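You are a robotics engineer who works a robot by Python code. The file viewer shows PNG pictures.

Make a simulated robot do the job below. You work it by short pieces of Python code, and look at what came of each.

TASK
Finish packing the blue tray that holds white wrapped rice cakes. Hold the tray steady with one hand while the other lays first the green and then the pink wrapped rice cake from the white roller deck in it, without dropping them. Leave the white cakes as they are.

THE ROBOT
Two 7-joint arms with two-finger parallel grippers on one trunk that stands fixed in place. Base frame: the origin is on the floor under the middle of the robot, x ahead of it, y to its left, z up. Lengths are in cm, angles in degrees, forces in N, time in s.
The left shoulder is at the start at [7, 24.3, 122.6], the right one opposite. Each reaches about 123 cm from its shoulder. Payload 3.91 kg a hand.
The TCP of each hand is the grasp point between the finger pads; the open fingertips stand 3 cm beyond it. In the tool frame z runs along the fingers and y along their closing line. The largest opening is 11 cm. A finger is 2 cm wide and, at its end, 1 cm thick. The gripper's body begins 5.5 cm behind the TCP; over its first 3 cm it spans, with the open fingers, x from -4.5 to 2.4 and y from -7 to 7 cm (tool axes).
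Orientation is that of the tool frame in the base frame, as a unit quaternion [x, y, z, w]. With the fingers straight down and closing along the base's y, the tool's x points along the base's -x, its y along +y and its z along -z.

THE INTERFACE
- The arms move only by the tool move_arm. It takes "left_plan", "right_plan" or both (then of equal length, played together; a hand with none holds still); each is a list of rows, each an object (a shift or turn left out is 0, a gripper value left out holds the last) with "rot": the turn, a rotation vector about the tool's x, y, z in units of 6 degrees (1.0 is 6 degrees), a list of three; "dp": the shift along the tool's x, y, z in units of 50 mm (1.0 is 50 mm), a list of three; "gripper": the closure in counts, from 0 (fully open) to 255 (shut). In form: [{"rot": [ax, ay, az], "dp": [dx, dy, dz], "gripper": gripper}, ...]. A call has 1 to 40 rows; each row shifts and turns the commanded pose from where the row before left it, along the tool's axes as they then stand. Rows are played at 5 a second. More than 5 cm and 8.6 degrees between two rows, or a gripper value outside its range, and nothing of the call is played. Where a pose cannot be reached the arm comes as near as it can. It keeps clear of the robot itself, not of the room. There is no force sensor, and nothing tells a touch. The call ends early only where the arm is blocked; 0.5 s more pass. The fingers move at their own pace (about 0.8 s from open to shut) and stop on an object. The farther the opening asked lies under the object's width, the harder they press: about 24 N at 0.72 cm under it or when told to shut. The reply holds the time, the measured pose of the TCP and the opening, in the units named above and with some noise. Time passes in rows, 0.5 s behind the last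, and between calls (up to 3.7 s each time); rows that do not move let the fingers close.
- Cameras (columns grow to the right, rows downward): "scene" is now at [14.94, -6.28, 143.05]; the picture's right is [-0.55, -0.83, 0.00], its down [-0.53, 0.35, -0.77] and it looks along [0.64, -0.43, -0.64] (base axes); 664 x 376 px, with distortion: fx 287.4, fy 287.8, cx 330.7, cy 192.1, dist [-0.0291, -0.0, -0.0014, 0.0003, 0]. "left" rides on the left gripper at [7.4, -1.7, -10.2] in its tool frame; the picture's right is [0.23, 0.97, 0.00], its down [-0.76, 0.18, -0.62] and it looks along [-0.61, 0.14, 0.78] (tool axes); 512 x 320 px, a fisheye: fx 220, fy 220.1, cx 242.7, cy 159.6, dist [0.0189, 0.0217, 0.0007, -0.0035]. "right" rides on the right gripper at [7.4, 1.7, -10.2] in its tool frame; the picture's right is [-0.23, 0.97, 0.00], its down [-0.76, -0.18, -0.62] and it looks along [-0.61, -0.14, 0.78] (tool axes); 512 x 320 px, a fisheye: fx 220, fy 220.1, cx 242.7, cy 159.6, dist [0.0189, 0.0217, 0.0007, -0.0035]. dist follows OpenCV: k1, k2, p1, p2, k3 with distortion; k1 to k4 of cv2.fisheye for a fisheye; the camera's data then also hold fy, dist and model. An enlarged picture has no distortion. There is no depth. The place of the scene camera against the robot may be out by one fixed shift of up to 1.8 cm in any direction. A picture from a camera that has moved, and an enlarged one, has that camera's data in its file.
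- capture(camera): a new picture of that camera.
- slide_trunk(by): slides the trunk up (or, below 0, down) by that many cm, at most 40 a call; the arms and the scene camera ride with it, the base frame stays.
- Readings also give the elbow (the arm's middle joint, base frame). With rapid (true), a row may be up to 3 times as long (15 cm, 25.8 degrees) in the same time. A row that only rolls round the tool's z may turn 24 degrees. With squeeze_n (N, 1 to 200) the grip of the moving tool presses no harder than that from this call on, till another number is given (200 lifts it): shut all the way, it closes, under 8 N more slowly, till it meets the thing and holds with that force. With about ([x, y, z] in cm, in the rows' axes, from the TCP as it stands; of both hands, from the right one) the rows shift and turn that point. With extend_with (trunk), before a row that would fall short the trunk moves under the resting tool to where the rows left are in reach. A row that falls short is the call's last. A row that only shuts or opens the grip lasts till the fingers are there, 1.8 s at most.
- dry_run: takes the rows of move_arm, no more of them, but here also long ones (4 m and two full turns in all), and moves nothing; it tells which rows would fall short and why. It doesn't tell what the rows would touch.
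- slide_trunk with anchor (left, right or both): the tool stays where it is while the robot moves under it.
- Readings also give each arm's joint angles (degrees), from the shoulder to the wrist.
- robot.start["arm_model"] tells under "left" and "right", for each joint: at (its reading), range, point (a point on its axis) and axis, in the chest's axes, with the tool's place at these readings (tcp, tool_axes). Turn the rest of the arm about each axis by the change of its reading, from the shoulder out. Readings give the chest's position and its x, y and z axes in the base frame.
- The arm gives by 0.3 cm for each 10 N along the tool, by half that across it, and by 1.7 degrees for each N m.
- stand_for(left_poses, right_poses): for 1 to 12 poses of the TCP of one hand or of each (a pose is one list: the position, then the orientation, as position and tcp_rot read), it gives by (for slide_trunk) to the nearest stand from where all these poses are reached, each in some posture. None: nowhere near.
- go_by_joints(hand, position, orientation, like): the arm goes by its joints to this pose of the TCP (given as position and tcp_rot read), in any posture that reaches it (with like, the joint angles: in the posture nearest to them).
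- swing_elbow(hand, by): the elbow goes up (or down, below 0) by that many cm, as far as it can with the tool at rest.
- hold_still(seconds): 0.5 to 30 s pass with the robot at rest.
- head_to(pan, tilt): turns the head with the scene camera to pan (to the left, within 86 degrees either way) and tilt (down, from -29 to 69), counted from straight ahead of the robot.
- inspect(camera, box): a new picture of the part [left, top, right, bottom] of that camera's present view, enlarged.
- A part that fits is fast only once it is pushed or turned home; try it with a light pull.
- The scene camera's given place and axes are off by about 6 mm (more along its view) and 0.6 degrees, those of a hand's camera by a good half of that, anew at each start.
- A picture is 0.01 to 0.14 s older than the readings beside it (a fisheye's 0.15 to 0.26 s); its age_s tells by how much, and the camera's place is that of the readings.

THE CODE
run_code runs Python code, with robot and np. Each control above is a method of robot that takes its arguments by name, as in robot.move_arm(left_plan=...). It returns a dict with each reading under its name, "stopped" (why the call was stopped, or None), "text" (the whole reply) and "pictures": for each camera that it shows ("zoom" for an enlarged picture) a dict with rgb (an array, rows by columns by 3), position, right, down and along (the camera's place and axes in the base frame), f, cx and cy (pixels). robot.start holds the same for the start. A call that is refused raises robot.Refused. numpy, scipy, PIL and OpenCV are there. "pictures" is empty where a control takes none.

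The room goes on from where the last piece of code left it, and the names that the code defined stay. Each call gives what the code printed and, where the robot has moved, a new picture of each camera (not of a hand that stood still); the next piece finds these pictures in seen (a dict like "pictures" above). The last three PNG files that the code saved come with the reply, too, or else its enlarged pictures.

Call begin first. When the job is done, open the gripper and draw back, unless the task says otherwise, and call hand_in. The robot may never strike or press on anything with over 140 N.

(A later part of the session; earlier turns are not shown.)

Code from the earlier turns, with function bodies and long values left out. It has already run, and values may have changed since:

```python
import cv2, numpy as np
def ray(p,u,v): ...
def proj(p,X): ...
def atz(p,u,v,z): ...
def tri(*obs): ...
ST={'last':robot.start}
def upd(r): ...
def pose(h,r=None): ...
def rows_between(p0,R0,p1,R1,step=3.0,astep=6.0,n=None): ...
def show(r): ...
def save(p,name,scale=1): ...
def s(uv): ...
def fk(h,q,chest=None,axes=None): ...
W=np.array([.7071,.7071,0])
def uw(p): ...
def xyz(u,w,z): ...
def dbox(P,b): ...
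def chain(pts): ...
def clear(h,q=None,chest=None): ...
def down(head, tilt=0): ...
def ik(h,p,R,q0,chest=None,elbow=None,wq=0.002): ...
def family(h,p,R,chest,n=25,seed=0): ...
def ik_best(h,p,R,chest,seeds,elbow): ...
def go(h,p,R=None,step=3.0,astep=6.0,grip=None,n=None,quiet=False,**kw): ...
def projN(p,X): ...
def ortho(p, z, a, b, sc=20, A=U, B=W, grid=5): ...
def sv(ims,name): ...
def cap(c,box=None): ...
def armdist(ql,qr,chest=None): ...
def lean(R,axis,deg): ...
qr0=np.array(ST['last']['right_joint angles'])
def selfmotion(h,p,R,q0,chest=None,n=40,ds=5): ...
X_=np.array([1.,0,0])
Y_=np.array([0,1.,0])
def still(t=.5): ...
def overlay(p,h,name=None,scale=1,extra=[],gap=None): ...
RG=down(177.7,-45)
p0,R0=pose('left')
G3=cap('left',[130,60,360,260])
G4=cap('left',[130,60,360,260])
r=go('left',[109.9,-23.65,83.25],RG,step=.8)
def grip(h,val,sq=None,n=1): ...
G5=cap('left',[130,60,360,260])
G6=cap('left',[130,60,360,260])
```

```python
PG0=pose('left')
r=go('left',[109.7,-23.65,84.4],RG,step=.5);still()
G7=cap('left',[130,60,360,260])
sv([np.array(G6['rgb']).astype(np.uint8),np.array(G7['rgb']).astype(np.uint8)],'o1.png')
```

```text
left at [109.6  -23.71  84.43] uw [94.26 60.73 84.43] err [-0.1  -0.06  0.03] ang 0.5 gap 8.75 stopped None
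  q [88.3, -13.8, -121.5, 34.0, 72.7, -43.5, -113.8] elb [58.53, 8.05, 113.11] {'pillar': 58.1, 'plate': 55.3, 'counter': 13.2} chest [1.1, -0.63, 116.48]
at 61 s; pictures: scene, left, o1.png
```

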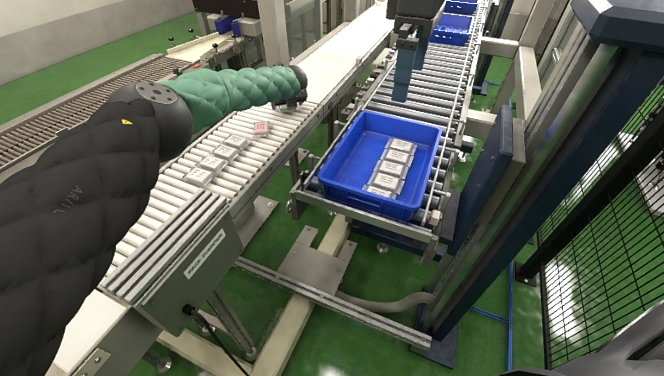

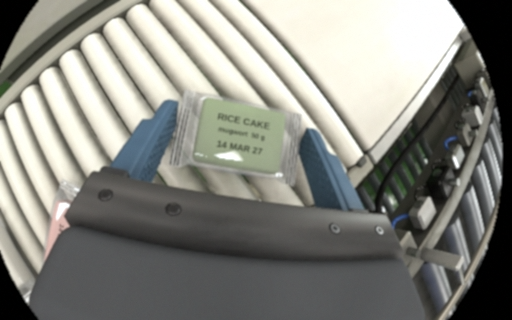

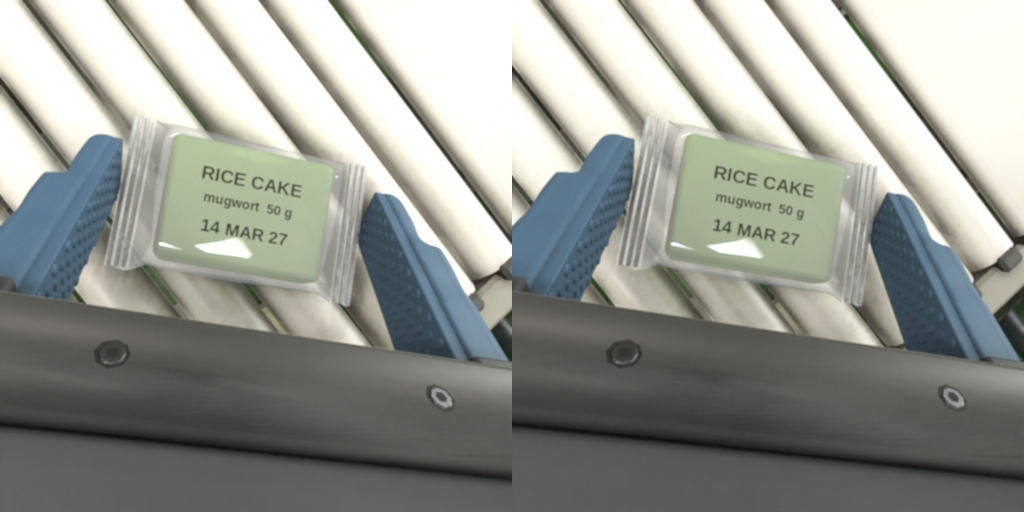

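```python
r=go('left',[107,-23.65,92],RG,step=1.5)
r=upd(robot.slide_trunk(by=8.5)); show(r)
RS=down(225,-45)
ch=ST['last']['chest position']
q,e=ik('left',xyz(66,55.9,83.4),RS,ST['last']['left_joint angles']);print(np.round(q),e,clear('left',q),fk('left',q)[0][3])
r=go('left',xyz(72,55.9,97),RS,step=2,astep=4)
r=go('left',xyz(66,55.9,91),RS,step=1.5);still()
D1=cap('left')
sv([ortho(D1,81.1,(48,86),(44,72),20),ortho(D1,80.1,(48,86),(44,72),20)],'o1.png')
```

```text
left at [106.95 -23.65  91.83] uw [92.35 58.9  91.83] err [-0.05  0.   -0.17] ang 0.4 gap 8.75 stopped None
  q [95.8, -9.0, -119.6, 47.9, 69.7, -48.5, -107.1] elb [59.92, 12.67, 120.06] {'pillar': 57.7, 'plate': 54.8, 'counter': 19.3} chest [1.11, -0.59, 116.48]
left [107.04, -23.76, 100.1] [0.923, -0.021, 0.385, 0.006] gap 8.75 q [96.2, -9.3, -120.8, 47.7, 70.8, -47.9, -106.9] elb [59.63, 12.17, 129.05]
right [52.3, -31.1, 126.37] [-0.384, 0.923, 0.002, 0.0] gap 11.01 q [-10.4, 130.7, 24.2, 132.0, 126.7, -70.9, 3.2] elb [16.73, -64.07, 160.11]
t 65.3 stopped None chest [1.18, -0.59, 124.87] [-69.5, 24.5]
[  95.   -2. -132.   78.   67.  -79.  -45.] 0.0008760101056801267 {'pillar': 51.0, 'plate': 48.0, 'counter': 14.0} [ 61.08  19.72 127.48]
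left at [ 90.37 -11.45  97.07] uw [72.   55.8  97.07] err [-0.07 -0.07  0.07] ang 0.4 gap 8.75 stopped None
  q [102.6, -2.3, -125.0, 76.1, 72.3, -83.5, -52.7] elb [60.05, 18.96, 134.87] {'pillar': 50.4, 'plate': 48.1, 'counter': 25.5} chest [1.2, -0.51, 124.93]
left at [86.22 -7.11 91.  ] uw [65.99 55.94 91.  ] err [0.02 0.03 0.  ] ang 0.5 gap 8.75 stopped None
  q [99.0, 2.5, -125.2, 83.9, 66.5, -84.7, -47.1] elb [60.96, 23.5, 131.58] {'pillar': 50.8, 'plate': 47.8, 'counter': 18.6} chest [1.04, -0.32, 125.13]
at 71 s; pictures: scene, right, left, o1.png
```

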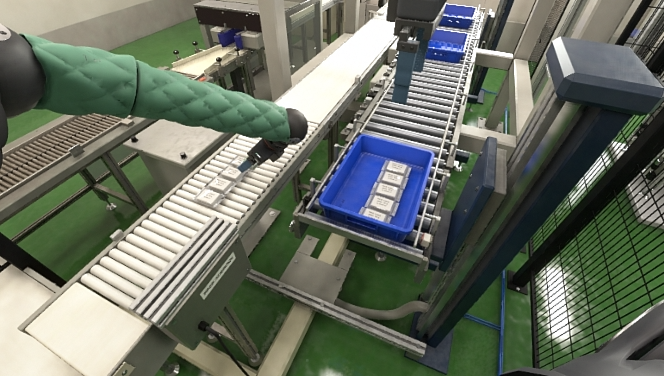

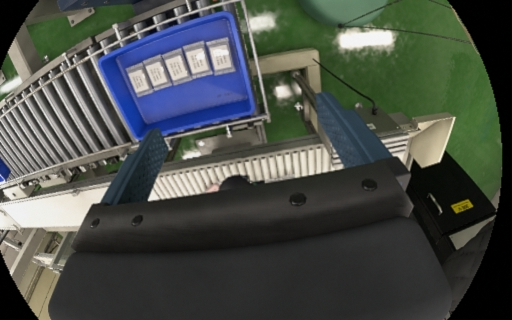

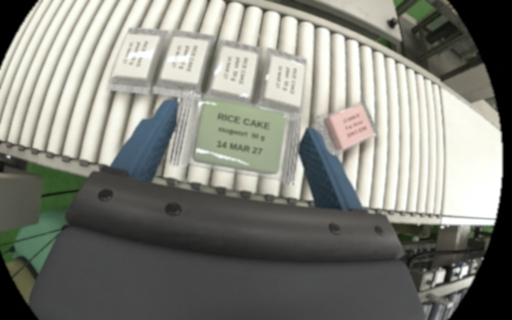

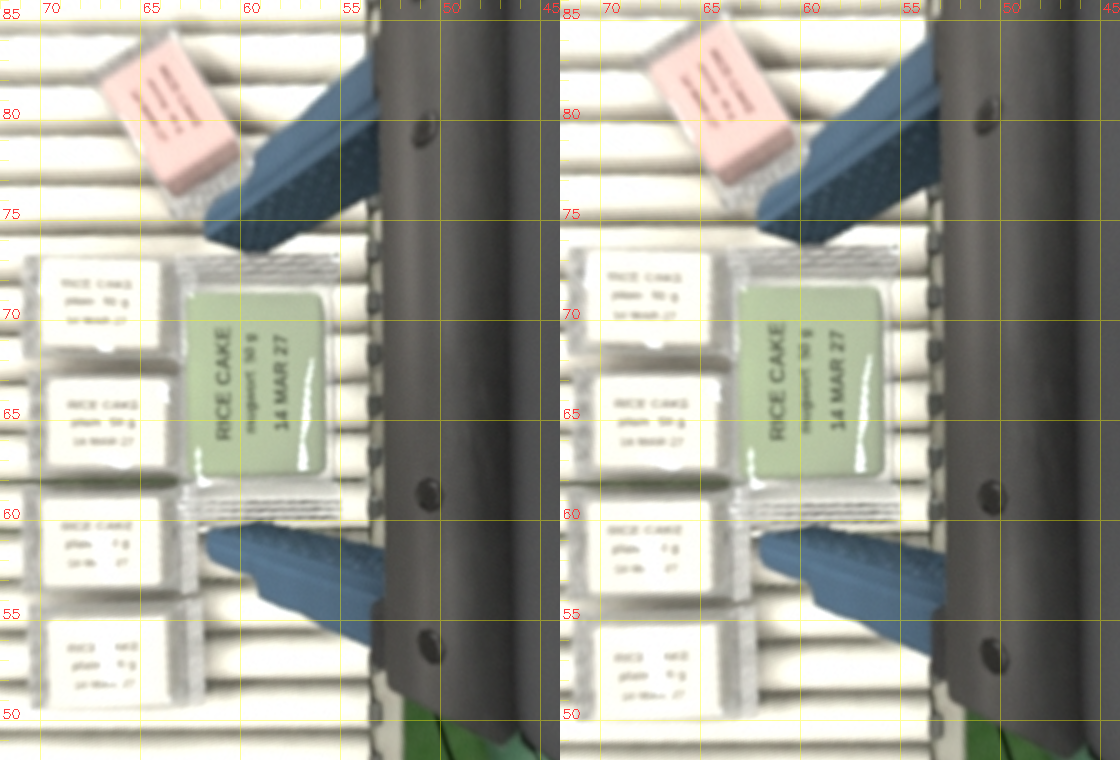

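```python
r=go('left',xyz(65.8,56.1,85.5),RS,step=1.5);still()
D2=cap('left');D2z=cap('left',[80,10,400,200])
sv([ortho(D1,81.1,(48,86),(48,72),22),ortho(D2,81.1,(48,86),(48,72),22)],'o1.png')
```

```text
left at [86.16 -6.77 85.44] uw [65.71 56.14 85.44] err [-0.04  0.09 -0.06] ang 0.3 gap 8.75 stopped None
  q [94.9, 2.0, -126.4, 81.6, 63.1, -82.6, -45.7] elb [61.09, 23.36, 127.3] {'pillar': 51.1, 'plate': 48.1, 'counter': 14.6} chest [1.06, -0.36, 125.13]
at 73 s; pictures: scene, left, o1.png
```

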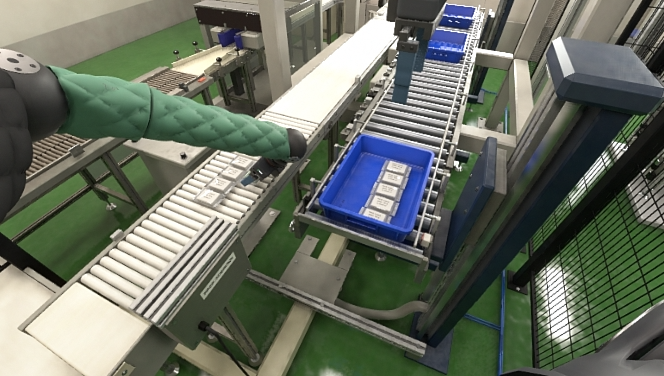

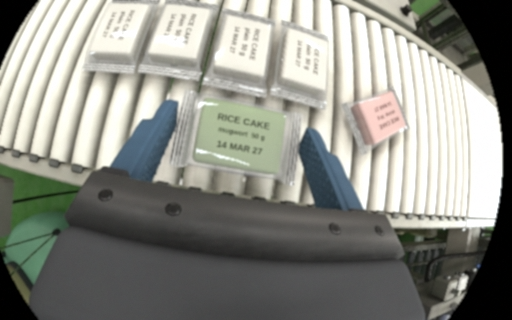

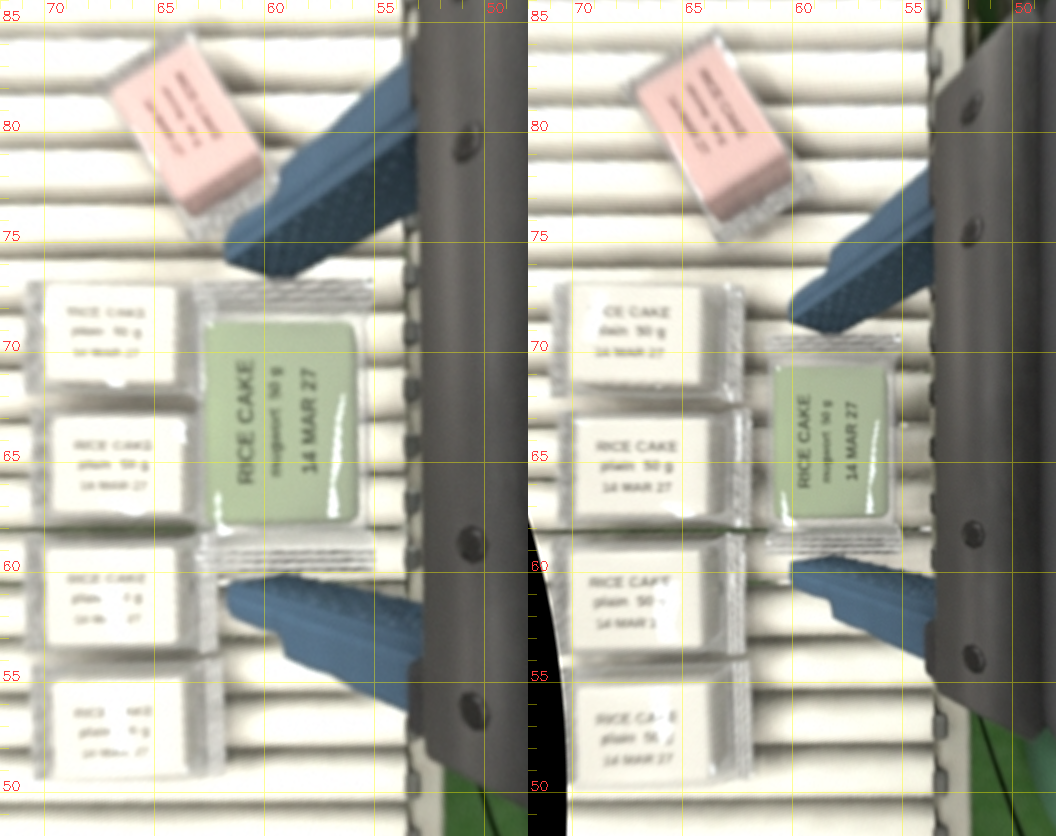

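```python
r=go('left',xyz(65.8,56.1,83.3),RS,step=.6);still();print(pose('left')[0])
D3=cap('left',[130,40,360,240])
grip('left',0);still()
D4=cap('left',[130,40,360,240])
sv([np.array(D3['rgb']).astype(np.uint8),np.array(D4['rgb']).astype(np.uint8)],'o1.png')
r=go('left',xyz(65.8,55,90),RS,step=1.5)
```

```text
left at [86.23 -6.83 83.32] uw [65.8  56.14 83.32] err [0.03 0.03 0.02] ang 0.3 gap 8.75 stopped None
  q [93.3, 1.8, -126.2, 80.6, 61.9, -82.6, -45.7] elb [61.07, 22.8, 125.64] {'pillar': 51.0, 'plate': 48.0, 'counter': 13.0} chest [1.2, -0.44, 124.62]
[86.24 -6.85 83.32]
left gap 10.96 [86.23, -6.82, 83.3] None
left at [85.33 -7.69 90.03] uw [65.77 54.9  90.03] err [-0.09 -0.05  0.03] ang 0.2 gap 10.96 stopped None
  q [97.3, 3.1, -123.1, 84.5, 64.3, -86.5, -46.8] elb [61.0, 24.03, 129.56] {'pillar': 49.8, 'plate': 46.9, 'counter': 17.5} chest [1.15, -0.43, 124.61]
at 78 s; pictures: scene, left, o1.png
```

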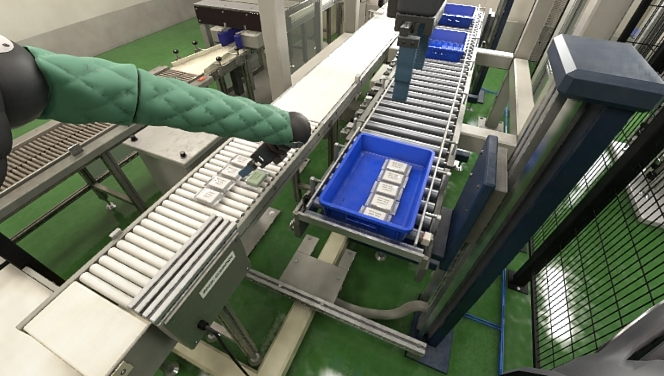

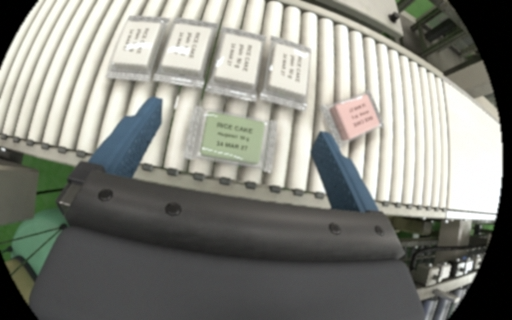

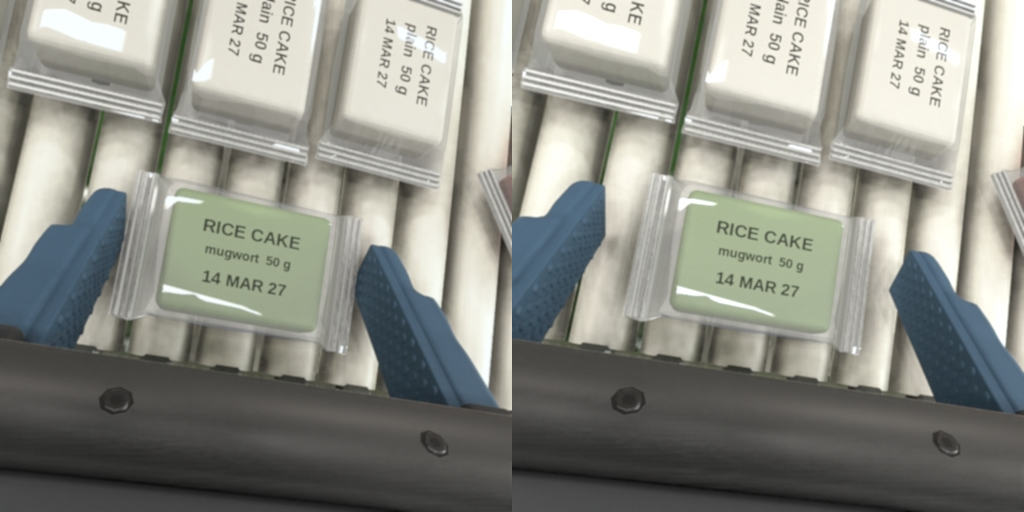

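```python
r=go('left',xyz(68,55,100),down(225,-10),step=2.5)
r=go('left',xyz(68,56,100),down(315,0),astep=8,quiet=True)
r=go('left',xyz(66,58,98),down(45,-8),astep=8)
for zc in (125,127):
  ch=[1.2,-.4,zc]
  for w_,tl in ((13,0),(14,-8),(15,0),(15,-10)):
    R=lean(down(45,tl),W,-8);sm=selfmotion('right',xyz(59.3,w_,87.5),R,qr0,ch)
    if not sm: continue
    best=max(sm,key=lambda q:clear('right',q,ch)['pillar'])
    res=[]
    for u_,t in ((85.3,8),(74.7,8)):
        Rl=down(45,-t);ql,e=ik('left',xyz(u_,25.8,81.5)-3*Rl.apply([0,0,1]),Rl,ST['last']['left_joint angles'],ch,elbow=np.array([60,30,135]))
        res.append((armdist(ql,best,ch)[0],round(float(e),1),clear('left',ql,ch)['counter']))
    print(zc,w_,tl,np.round(best),clear('right',best,ch)['pillar'],res)
  Rl=down(76.7,-8);ql,e=ik('left',np.array([101.2,-12.1,80.5])-3*Rl.apply([0,0,1]),Rl,ST['last']['left_joint angles'],ch);print('pink',np.round(ql),e,clear('left',ql,ch))
```

```text
left at [ 86.91  -9.05 100.02] uw [ 67.85  55.05 100.02] err [-0.06  0.14  0.02] ang 0.5 gap 10.96 stopped None
  q [96.4, 12.1, -105.8, 80.2, 88.7, -80.0, -66.9] elb [60.53, 32.26, 130.57] {'pillar': 59.7, 'plate': 58.8, 'counter': 23.9} chest [1.0, -0.36, 125.31]
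left at [ 87.64  -8.5  100.01] uw [ 67.98  55.96 100.01] err [-0.04 -0.01  0.01] ang 0.3 gap 10.96 stopped None
left at [87.62 -5.77 97.94] uw [66.04 57.88 97.94] err [-0.06 -0.11 -0.06] ang 0.5 gap 10.96 stopped None
  q [95.0, 16.1, -106.1, 76.0, 106.1, -75.4, 101.5] elb [59.84, 35.77, 128.47] {'pillar': 66.2, 'plate': 63.2, 'counter': 22.8} chest [1.15, -0.27, 124.56]
125 13 0 [-52. 145.   9. 135.  63. -36.  50.] 10.4 [(22.4, 0.0, 18.4), (20.5, 0.0, 19.5)]
125 14 -8 [-54. 145.  15. 133.  76. -44.  41.] 11.7 [(19.0, 0.0, 18.4), (19.3, 0.0, 19.5)]
125 15 0 [-53. 145.  13. 134.  65. -38.  48.] 11.1 [(20.5, 0.0, 18.4), (19.2, 0.0, 19.5)]
125 15 -10 [-56. 145.  17. 131.  79. -47.  39.] 12.4 [(17.5, 0.0, 18.4), (17.9, 0.0, 19.5)]
pink [  80.   -7. -106.   26.  107.  -72.  107.] 0.002003451561901085 {'pillar': 67.4, 'plate': 65.4, 'counter': 15.7}
127 13 0 [-54. 144.  10. 134.  60. -37.  52.] 10.7 [(22.1, 0.0, 17.9), (20.5, 0.0, 19.6)]
127 14 -8 [-57. 146.  15. 132.  73. -43.  43.] 13.0 [(18.6, 0.0, 17.9), (19.3, 0.0, 19.6)]
127 15 0 [-56. 145.  13. 133.  63. -37.  51.] 12.0 [(20.2, 0.0, 17.9), (19.2, 0.0, 19.6)]
127 15 -10 [-58. 146.  17. 130.  77. -46.  41.] 13.6 [(17.1, 0.0, 17.9), (17.8, 0.0, 19.6)]
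pink [  78.   -9. -106.   22.  107.  -72.  106.] 0.0027580866613881147 {'pillar': 66.2, 'plate': 64.5, 'counter': 15.7}
at 86 s; pictures: scene, left
```

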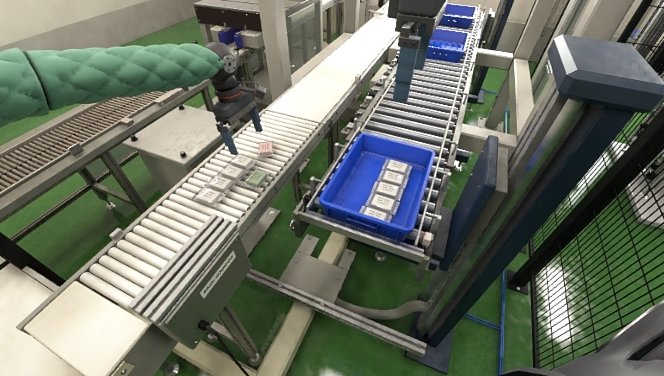

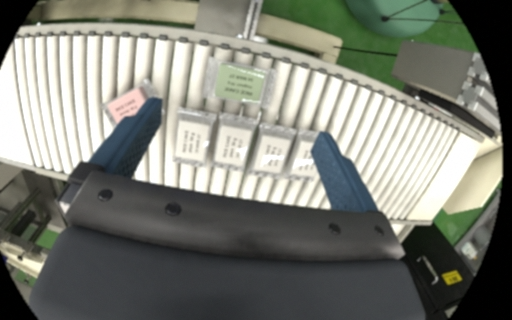

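```python
r=upd(robot.slide_trunk(by=2.3))
RH=lean(down(45,-8),W,-8)
r=go('right',xyz(59,14.5,112),RH,step=2.5)
r=upd(robot.swing_elbow(hand='right',by=3)); print(r['right_joint angles'],r['right_elbow'],clear('right'))
r=go('right',xyz(59,14.5,99),RH,step=2);still()
T1=cap('right');T1z=cap('right',[120,0,380,190])
sv([ortho(T1,87,(52,80),(2,36),18),ortho(T1,86,(52,80),(2,36),18)],'o1.png')
r=upd(robot.head_to(pan=-38,tilt=39))
```

```text
right at [ 51.92 -31.4  111.84] uw [ 58.92  14.51 111.84] err [-0.05  0.07 -0.16] ang 0.3 gap 11.01 stopped None
  q [-29.4, 132.8, 24.1, 138.4, 101.7, -65.6, 21.8] elb [28.56, -62.66, 158.59] {'pillar': 17.8, 'plate': 23.7, 'counter': 33.7} chest [1.29, -0.33, 127.22]
[-28.0, 134.9, 21.9, 138.4, 102.7, -63.2, 21.0] [28.33, -61.73, 160.14] {'pillar': 18.7, 'plate': 23.6, 'counter': 33.8}
right at [ 52.01 -31.59  99.13] uw [59.11 14.44 99.13] err [ 0.04 -0.12  0.13] ang 0.2 gap 11.01 stopped None
  q [-46.5, 132.5, 24.5, 137.5, 84.5, -60.7, 32.1] elb [36.42, -63.06, 150.93] {'pillar': 10.4, 'plate': 21.5, 'counter': 29.9} chest [1.34, -0.21, 127.31]
at 93 s; pictures: scene, right, left, o1.png
```

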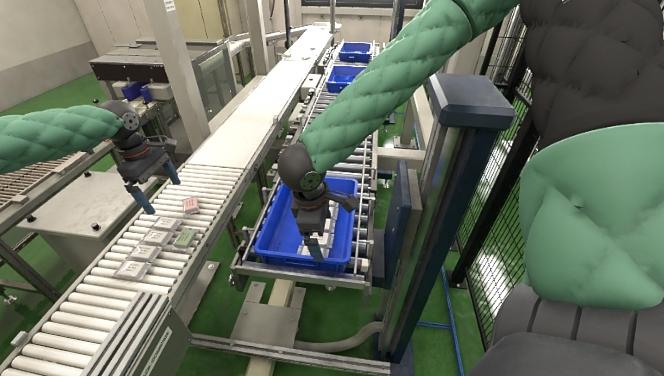

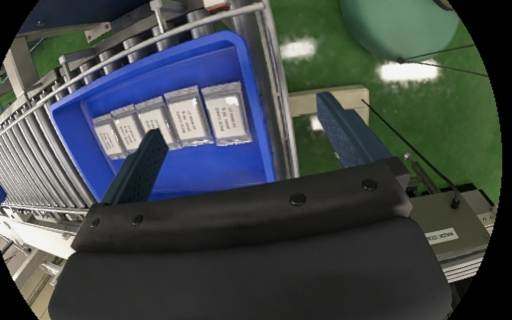

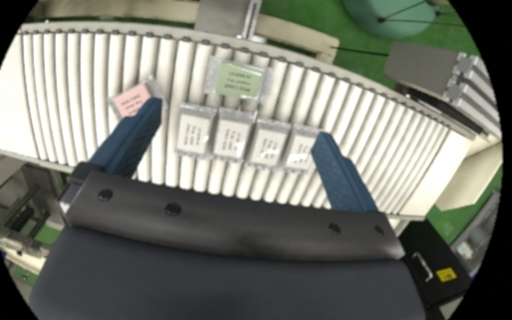

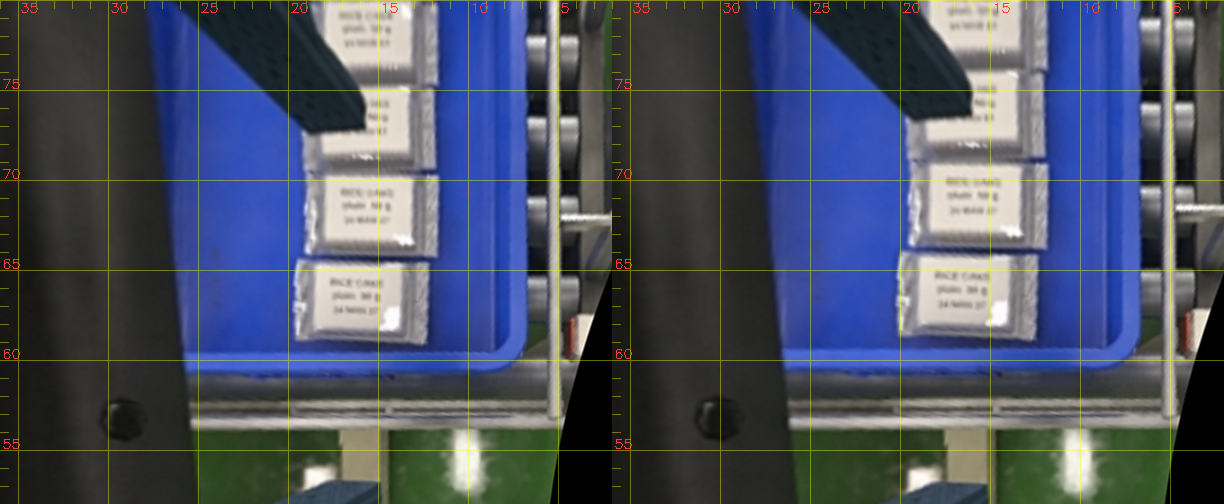

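```python
p,R=pose('right')
for q in selfmotion('right',p,R,ST['last']['right_joint angles'],ds=4)[::2]:
    if q[1]>125: print(np.round(q),np.round(fk('right',q)[0][3],1),clear('right',q)['pillar'])
r=upd(robot.swing_elbow(hand='right',by=8)); print(r['right_joint angles'],r['right_elbow'],clear('right'),r['right_position'],r['stopped'])
print(r['text'][:300])
```

```text
[-41. 146.  13. 136.  89. -45.  32.] [ 39.9 -53.7 158.9] 16.3
[-43. 141.  17. 136.  87. -50.  32.] [ 39.  -57.1 156.2] 14.2
[-45. 137.  20. 136.  86. -55.  31.] [ 38.2 -60.2 153.4] 12.1
[-47. 132.  24. 136.  85. -60.  31.] [ 37.3 -62.9 150.4] 10.0
[-50. 129.  29. 136.  84. -65.  30.] [ 36.4 -65.1 147.4] 7.9
[-54. 125.  33. 136.  83. -69.  30.] [ 35.6 -67.  144.4] 5.9
[-41.1, 143.8, 14.8, 137.4, 87.6, -47.7, 33.2] [38.75, -55.32, 158.32] {'pillar': 15.8, 'plate': 21.5, 'counter': 30.0} [52.03, -31.56, 99.12] None
clock: 93.9
left_position: [87.73, -5.79, 100.25]
left_tcp_rot: [-0.381, 0.922, -0.022, -0.066]
left_finger_gap: 10.96
left_joint angles: [95.0, 16.1, -106.2, 76.2, 105.9, -75.2, 101.6]
left_elbow: [60.01, 35.55, 131.05]
right_position: [52.03, -31.56, 99.12]
right_tcp_rot: [-0.375, 0.922, -0.091, -
at 94 s; pictures: scene
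```

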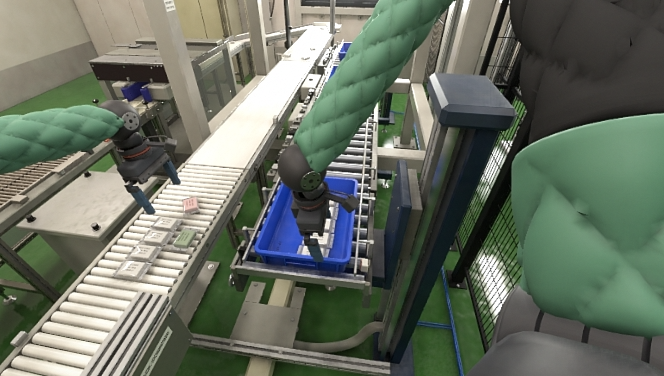

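```python
grip('right',165)
r=go('right',xyz(59.4,14.5,93),RH,step=1.5)
r=upd(robot.swing_elbow(hand='right',by=5)); print(r['right_joint angles'],r['right_elbow'],clear('right'),uw(pose('right')[0]))
still();T2=cap('right');T2z=cap('right',[160,10,340,190])
ln=lambda u,z:[xyz(u,w_,z) for w_ in np.linspace(9,24,6)]
overlay(T2z,'right','o2.png',scale=1.5,extra=[ln(59.25,86.6),ln(60.4,86.6)])
sv([ortho(T1,86.6,(52,74),(2,26),24),ortho(T2,86.6,(52,74),(2,26),24)],'o1.png')
print(uw(T1['position']),uw(T2['position']))
```

```text
right gap 3.89 [52.02, -31.6, 99.22] None
right at [ 52.27 -32.07  92.97] uw [59.64 14.28 92.97] err [ 0.02 -0.32 -0.03] ang 0.4 gap 3.89 stopped None
  q [-52.3, 137.4, 20.6, 135.1, 77.8, -53.8, 36.9] elb [41.47, -59.87, 149.45] {'pillar': 9.9, 'plate': 21.1, 'counter': 29.2} chest [1.27, -0.35, 127.29]
[-49.1, 145.8, 14.0, 135.1, 79.0, -44.5, 39.5] [43.63, -53.65, 154.06] {'pillar': 14.5, 'plate': 21.2, 'counter': 29.1} [59.48 14.28 92.92]
[ 55.66   8.47 109.87] [ 56.15   8.55 103.71]
at 99 s; pictures: scene, right, o2.png, o1.png
```

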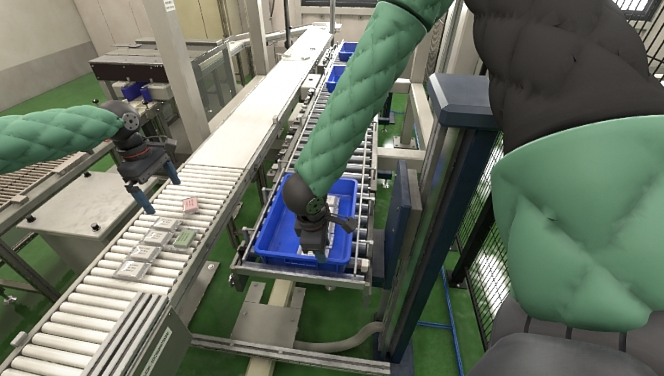

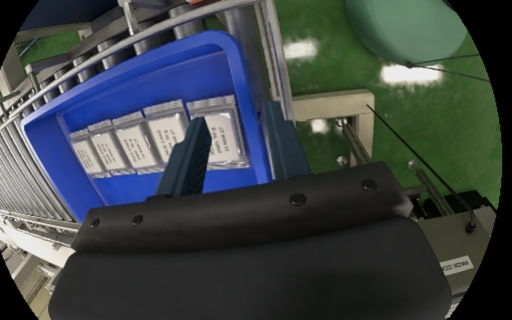

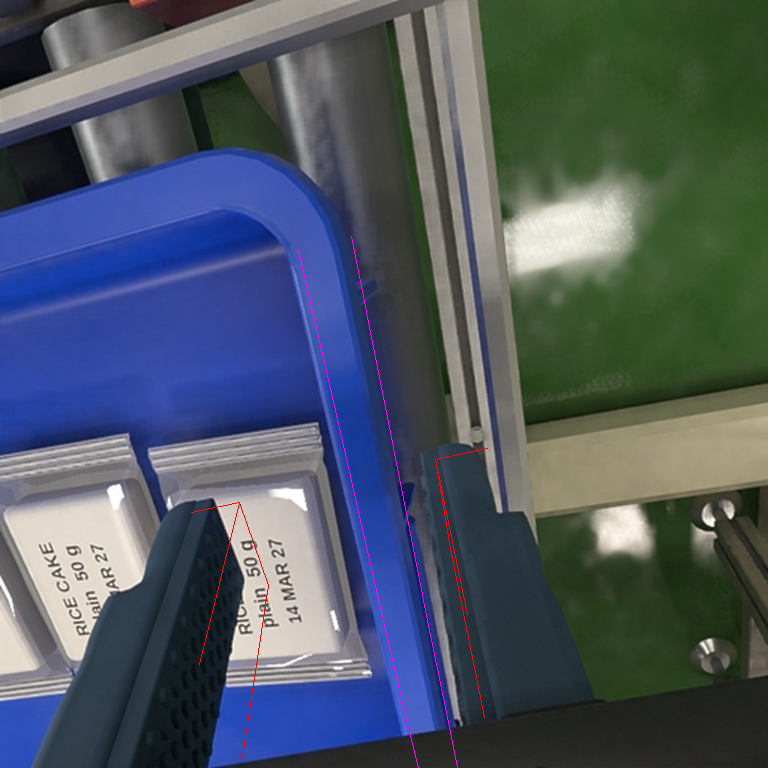

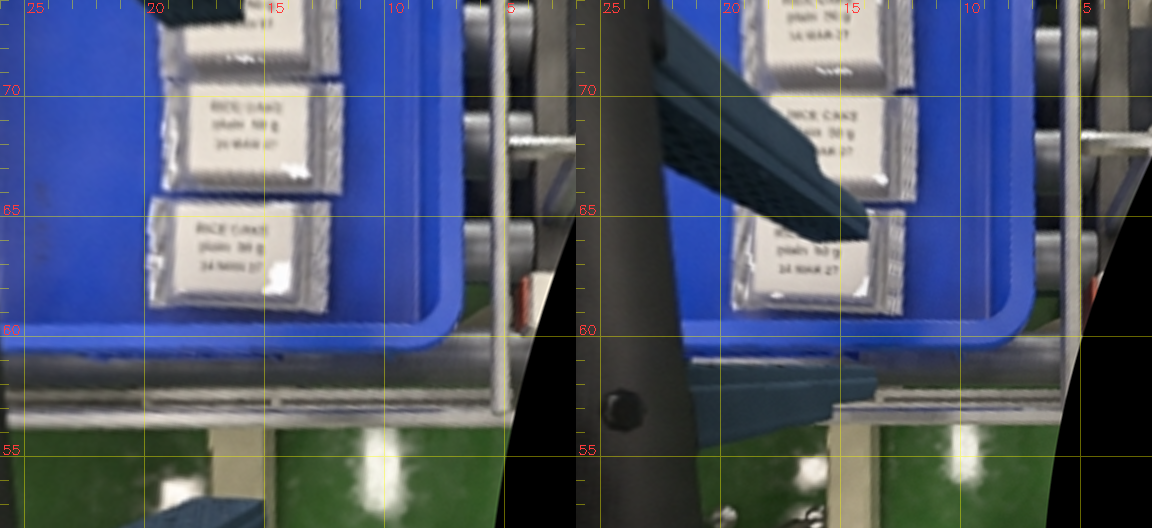

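```python
for z_ in (90.8,88.8):
    r=go('right',xyz(59.3,14.5,z_),RH,step=1.1)
    r=upd(robot.swing_elbow(hand='right',by=3)); print(r['right_joint angles'],r['right_elbow'],clear('right'),uw(pose('right')[0]),r['stopped'])
still();T3=cap('right');T3z=cap('right',[160,30,340,210])
overlay(T3z,'right','o2.png',scale=1.5,extra=[ln(59.1,88.3),ln(60.15,88.3)])
```

```text
right at [ 52.2  -31.7   90.84] uw [59.33 14.5  90.84] err [ 0.02 -0.02  0.04] ang 0.3 gap 3.89 stopped None
  q [-52.6, 143.3, 16.7, 134.4, 76.6, -47.4, 40.5] elb [44.1, -55.69, 151.0] {'pillar': 12.5, 'plate': 21.4, 'counter': 28.4} chest [1.29, -0.3, 127.08]
[-51.9, 145.9, 14.7, 134.3, 76.6, -44.4, 41.7] [45.0, -53.68, 152.71] {'pillar': 13.8, 'plate': 21.4, 'counter': 28.5} [59.3  14.49 90.84] None
right at [ 52.31 -31.55  88.99] uw [59.3  14.68 88.99] err [0.13 0.13 0.19] ang 0.5 gap 3.89 stopped None
  q [-55.5, 143.2, 17.5, 133.2, 74.5, -47.5, 42.4] elb [45.58, -55.84, 149.05] {'pillar': 12.0, 'plate': 21.6, 'counter': 28.0} chest [1.33, -0.35, 127.17]
[-54.5, 145.9, 15.2, 133.2, 74.9, -44.3, 43.4] [45.77, -53.6, 150.81] {'pillar': 13.6, 'plate': 21.6, 'counter': 28.0} [59.28 14.67 89.02] None
at 103 s; pictures: scene, right, o2.png
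```

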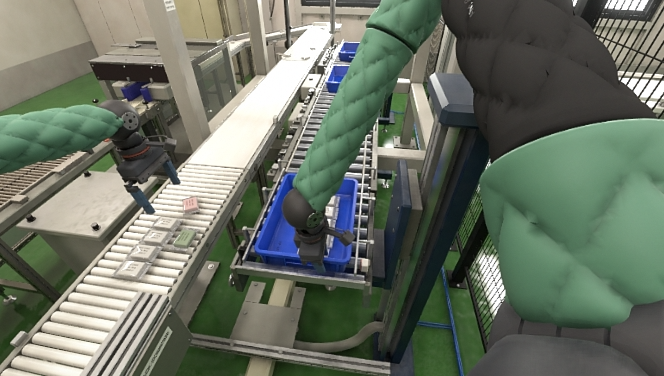

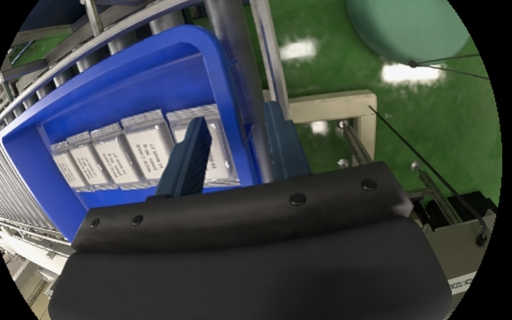

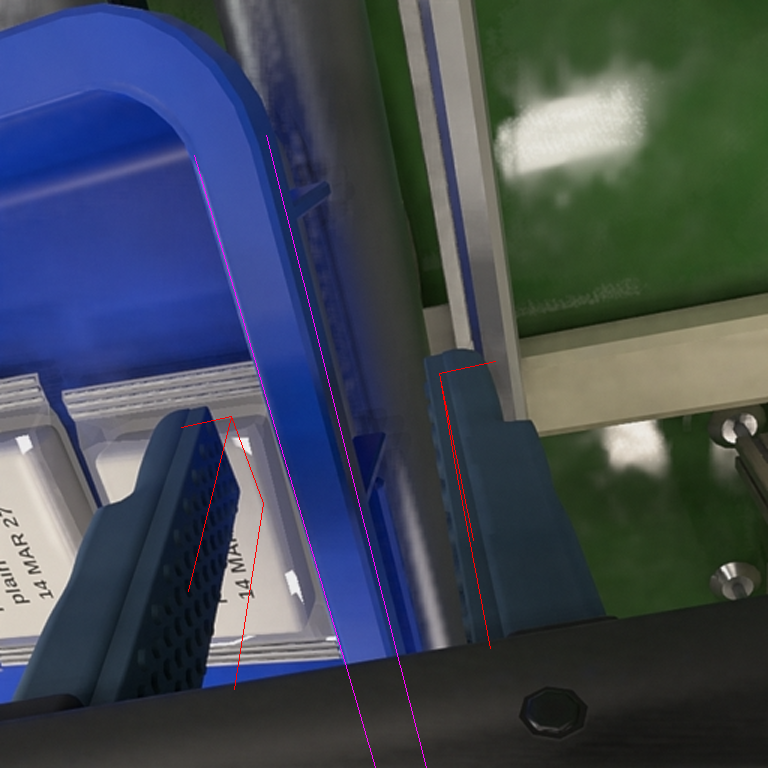

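```python
SB=cap('scene',[220,160,400,290])
grip('right',205,20);grip('right',255,20);still()
show(ST['last'])
T4z=cap('right',[160,30,340,210]);SA=cap('scene',[220,160,400,290])
sv([np.array(T3z['rgb']).astype(np.uint8),np.array(T4z['rgb']).astype(np.uint8)],'o1.png')
sv([np.array(SB['rgb']).astype(np.uint8),np.array(SA['rgb']).astype(np.uint8)],'o2.png')
```

```text
right gap 2.15 [52.34, -31.58, 89.0] None
right gap 1.1 [52.28, -31.55, 89.15] None
left [87.71, -5.8, 100.28] [-0.382, 0.922, -0.022, -0.065] gap 10.96 q [95.0, 16.1, -106.1, 76.2, 105.9, -75.3, 101.6] elb [59.95, 35.79, 130.95]
right [52.28, -31.55, 89.15] [-0.376, 0.922, -0.085, -0.041] gap 1.1 q [-54.4, 145.7, 15.2, 133.0, 75.7, -43.9, 42.4] elb [45.84, -53.84, 150.57]
t 105.1 stopped None chest [1.26, -0.16, 127.28] [-71.8, 22.2]
at 105 s; pictures: scene, right, o1.png, o2.png
```

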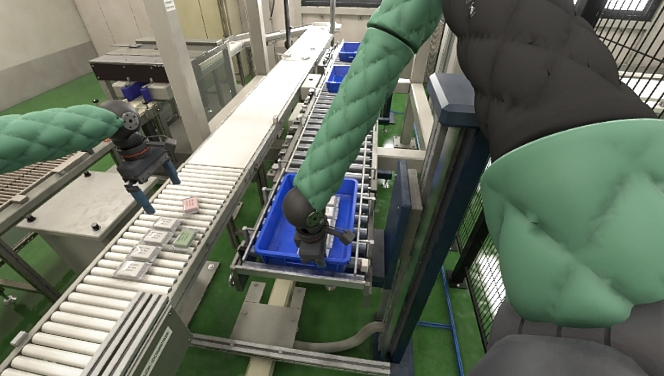

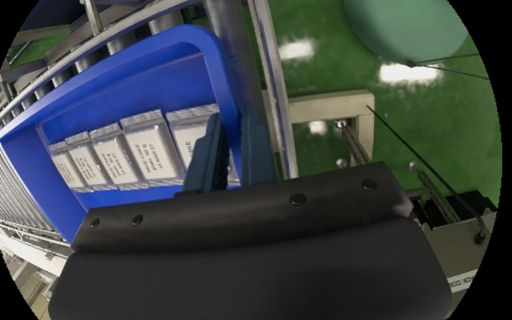

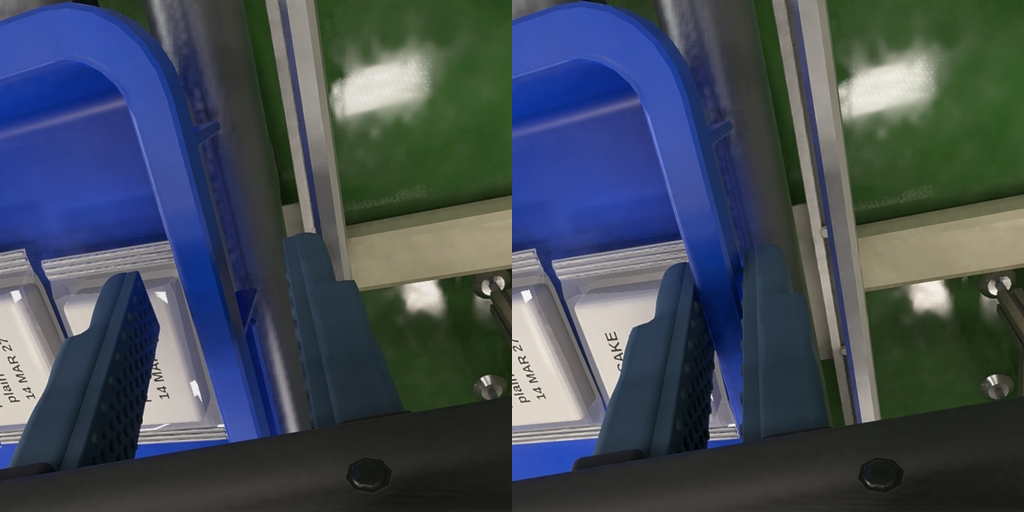

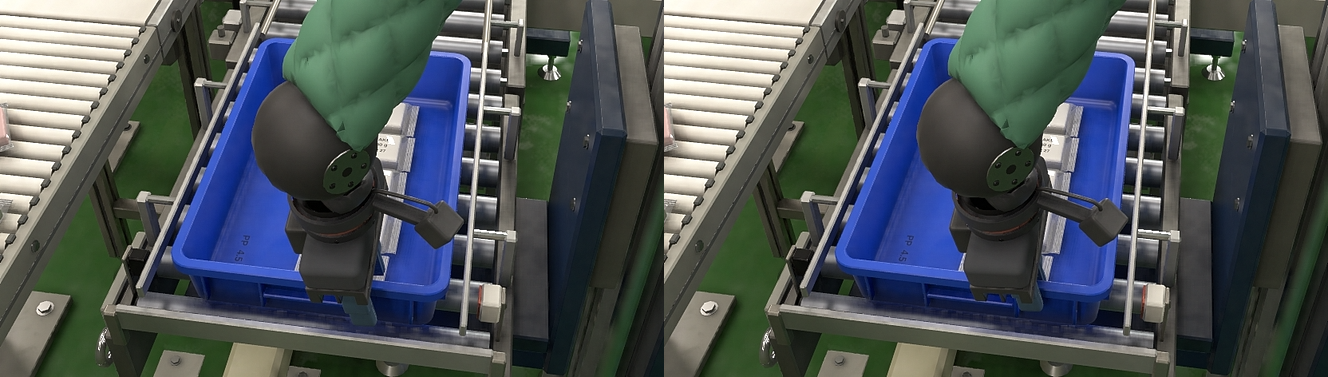

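```python
RL=down(45,-8)
p0,R0=pose('left')
A_=xyz(84,45,101);B_=xyz(84,26.3,98)
print(robot.dry_run(left_plan=rows_between(p0,R0,A_,RL)+rows_between(A_,RL,B_,RL)+rows_between(B_,RL,xyz(85.3,26.2,85),RL)+rows_between(xyz(85.3,26.2,85),RL,xyz(74.7,26.2,85),RL))['text'])
r=go('left',A_,RL,step=2.5)
r=go('left',B_,RL,step=2);still();print(armdist(r['left_joint angles'],r['right_joint angles']))
Y1=cap('left')
r=go('left',xyz(76,26.3,98),RL,step=2);still();print(armdist(r['left_joint angles'],r['right_joint angles']))
Y2=cap('left')
print(uw(Y1['position']),uw(Y2['position']));show(ST['last'])
sv([ortho(p,82.7,(58,98),(8,36),19) for p in (Y1,Y2)],'o1.png')
sv([ortho(p,88.3,(58,98),(8,36),19) for p in (Y1,Y2)],'o2.png')
```

```text
every row is in reach
left at [ 91.38 -27.54 100.93] uw [ 84.09  45.14 100.93] err [ 0.16  0.04 -0.07] ang 0.1 gap 10.96 stopped None
  q [91.3, -8.3, -103.0, 46.7, 107.7, -79.6, 97.8] elb [60.15, 12.91, 127.84] {'pillar': 53.3, 'plate': 50.3, 'counter': 29.0} chest [1.33, -0.75, 127.42]
left at [ 77.96 -40.8   98.47] uw [83.98 26.28 98.47] err [-0.03 -0.    0.47] ang 0.1 gap 10.96 stopped None
  q [92.0, -15.4, -104.8, 55.7, 107.3, -74.8, 113.0] elb [58.2, 6.42, 127.51] {'pillar': 34.5, 'plate': 31.5, 'counter': 28.5} chest [1.32, -0.54, 126.72]
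(23.7, 24, 27)
left at [ 72.21 -35.12  97.85] uw [75.89 26.23 97.85] err [-0.13  0.02 -0.15] ang 0.6 gap 10.96 stopped None
  q [94.7, -6.9, -106.6, 74.1, 105.8, -69.5, 122.0] elb [60.15, 14.23, 130.01] {'pillar': 34.4, 'plate': 31.4, 'counter': 28.5} chest [1.24, -0.53, 126.68]
(20.7, 44, 38)
[ 85.72  20.31 109.45] [ 77.6   20.5  108.98]
left [72.2, -35.16, 97.86] [-0.381, 0.922, -0.032, -0.064] gap 10.96 q [94.7, -7.0, -106.5, 74.0, 105.9, -69.6, 122.0] elb [60.15, 14.23, 130.01]
right [52.33, -31.74, 88.87] [-0.374, 0.923, -0.085, -0.041] gap 1.1 q [-53.8, 146.1, 15.1, 133.3, 76.4, -43.8, 42.3] elb [45.96, -53.42, 150.64]
t 112.5 stopped None chest [1.27, -0.6, 126.68] [-71.3, 22.7]
at 112 s; pictures: scene, left, o1.png, o2.png
```

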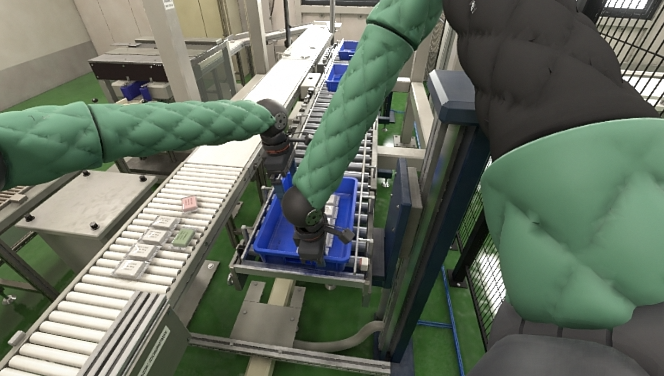

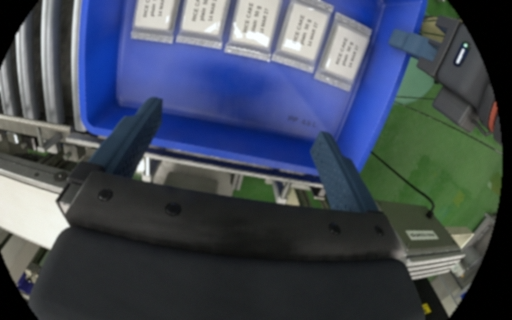

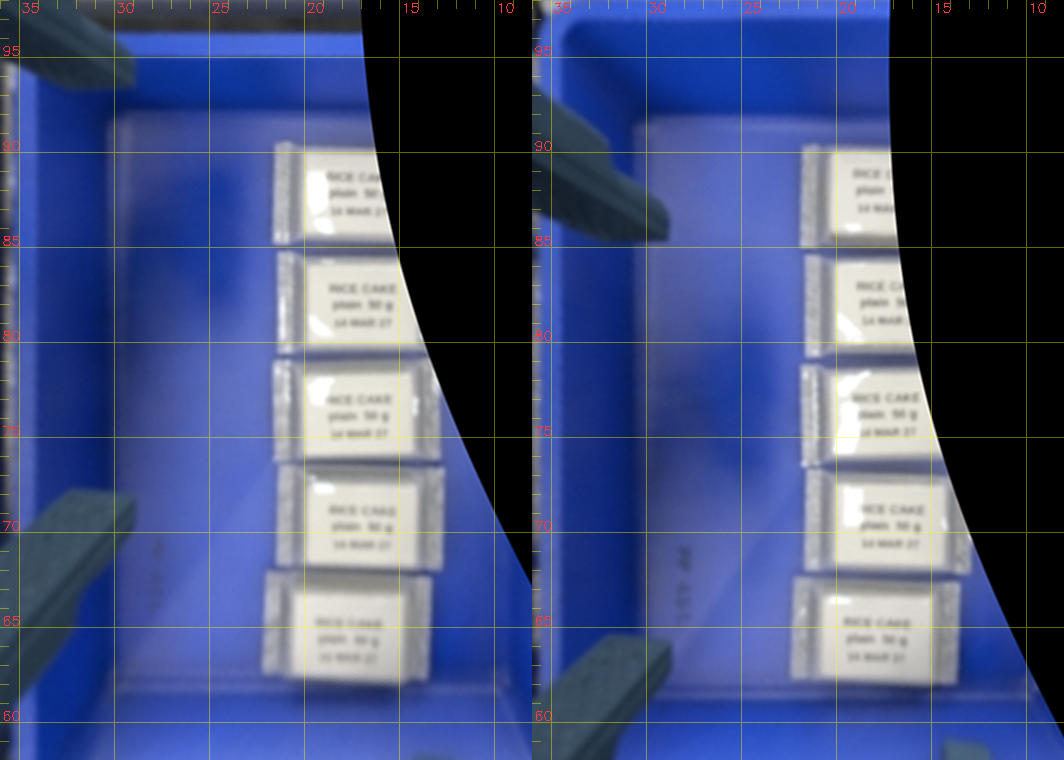

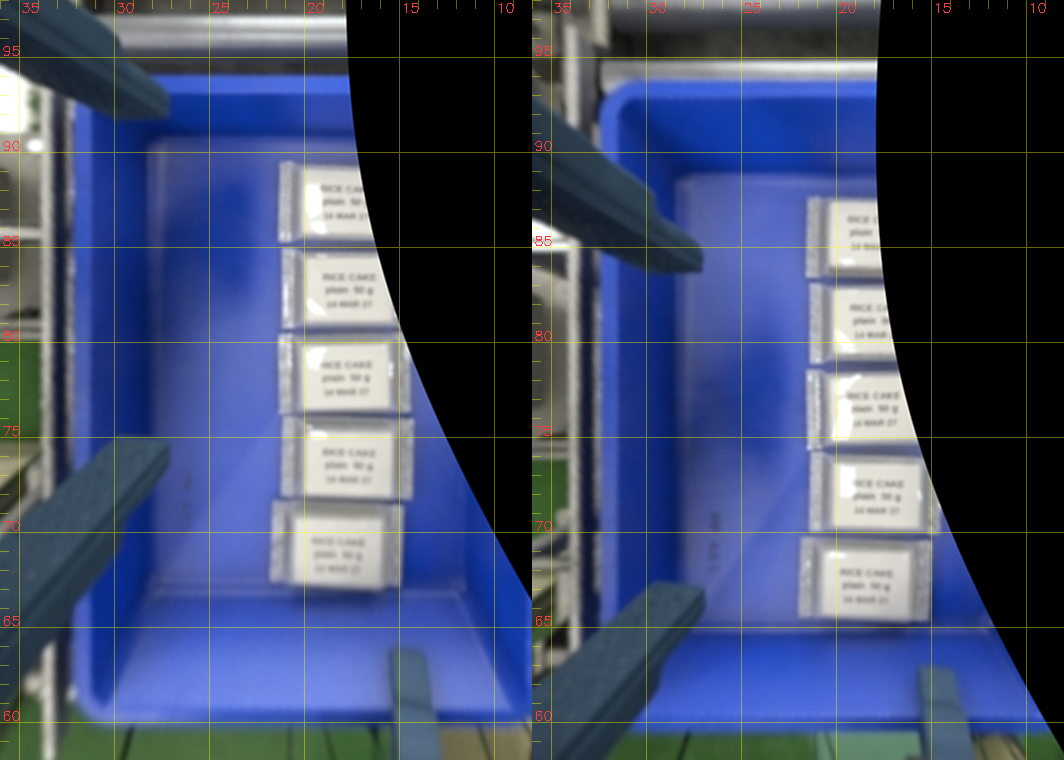

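```python
r=go('left',xyz(74,42,100),RL,step=2.5,quiet=True)
r=go('left',xyz(66,57.7,96),RL,step=2.5,quiet=True)
r=go('left',xyz(65.8,57.7,88),RL,step=1.5);still()
E1=cap('left',[130,20,360,220]);overlay(E1,'left','o2.png')
sv([ortho(E1,81.1,(57,75),(50,66),32)],'o1.png');print(uw(pose('left')[0]),ST['last']['right_finger_gap'])
```

```text
left at [ 82.04 -22.67  99.93] uw [74.04 41.98 99.93] err [ 0.02 -0.04 -0.07] ang 0.1 gap 10.96 stopped None
left at [87.3  -5.75 96.04] uw [65.8  57.66 96.04] err [-0.17  0.12  0.04] ang 0.6 gap 10.96 stopped None
left at [87.45 -5.7  87.94] uw [65.87 57.81 87.94] err [ 0.12  0.03 -0.06] ang 0.2 gap 10.96 stopped None
  q [88.3, 14.5, -109.7, 73.1, 102.3, -68.4, 100.2] elb [60.29, 34.47, 124.7] {'pillar': 66.0, 'plate': 63.0, 'counter': 21.4} chest [1.3, -0.3, 127.28]
[65.86 57.8  87.97] 1.1
at 119 s; pictures: scene, left, o2.png, o1.png
```

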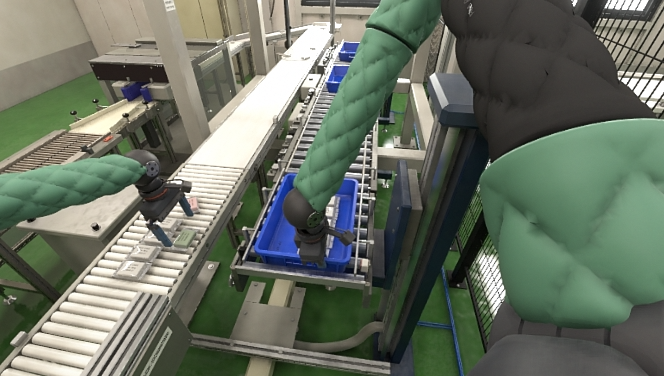

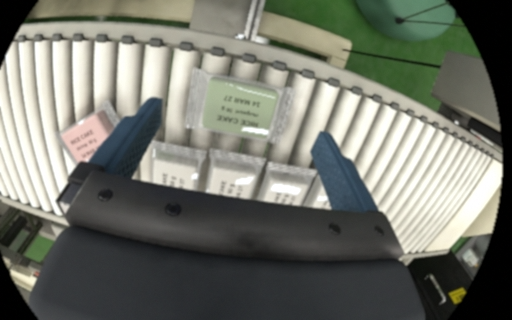

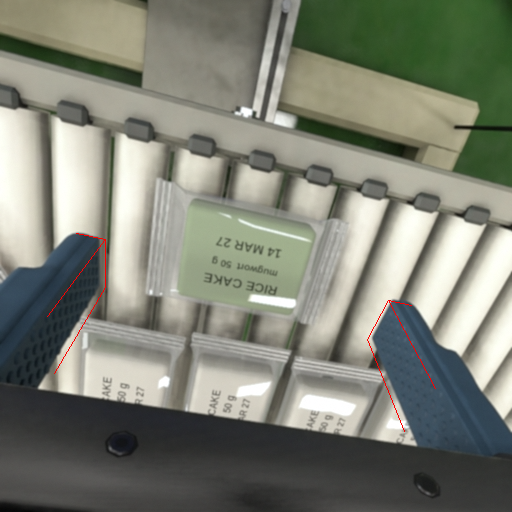

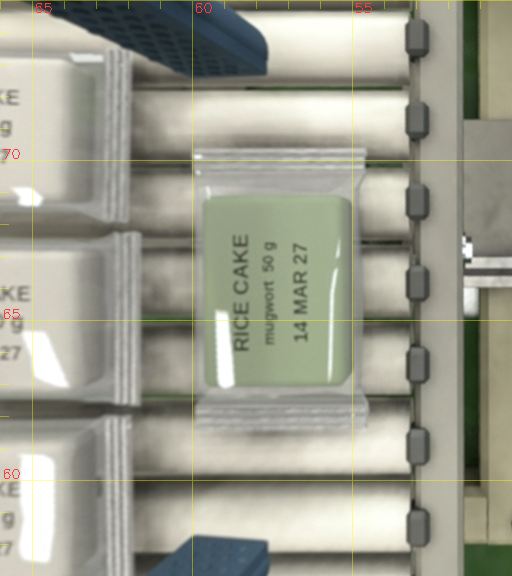

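```python
r=go('left',xyz(65.95,57.6,85),RL,step=1,quiet=True)
r=go('left',xyz(65.95,57.6,83.45),RL,step=.8,quiet=True);still();print(uw(pose('left')[0]))
grip('left',255,8);still();PG1=pose('left');print(uw(PG1[0]),ST['last']['left_finger_gap'],ST['last']['right_finger_gap'])
E2=cap('left',[130,40,360,240])
r=go('left',xyz(65.95,57.6,84.6),RL,step=.6,quiet=True);still()
E3=cap('left',[130,40,360,240])
sv([np.array(E2['rgb']).astype(np.uint8),np.array(E3['rgb']).astype(np.uint8)],'o1.png')
```

```text
left at [87.39 -5.94 85.01] uw [65.99 57.59 85.01] err [ 0.03 -0.04  0.01] ang 0.3 gap 10.96 stopped None
left at [87.34 -5.81 83.51] uw [65.87 57.65 83.51] err [-0.02  0.09  0.06] ang 0.2 gap 10.96 stopped None
[65.87 57.64 83.54]
left gap 8.74 [87.3, -5.8, 83.45] None
[65.87 57.64 83.45] 8.74 1.1
left at [87.32 -6.   84.58] uw [65.99 57.5  84.58] err [-0.04 -0.1  -0.02] ang 0.2 gap 8.74 stopped None
at 125 s; pictures: scene, left, o1.png
```

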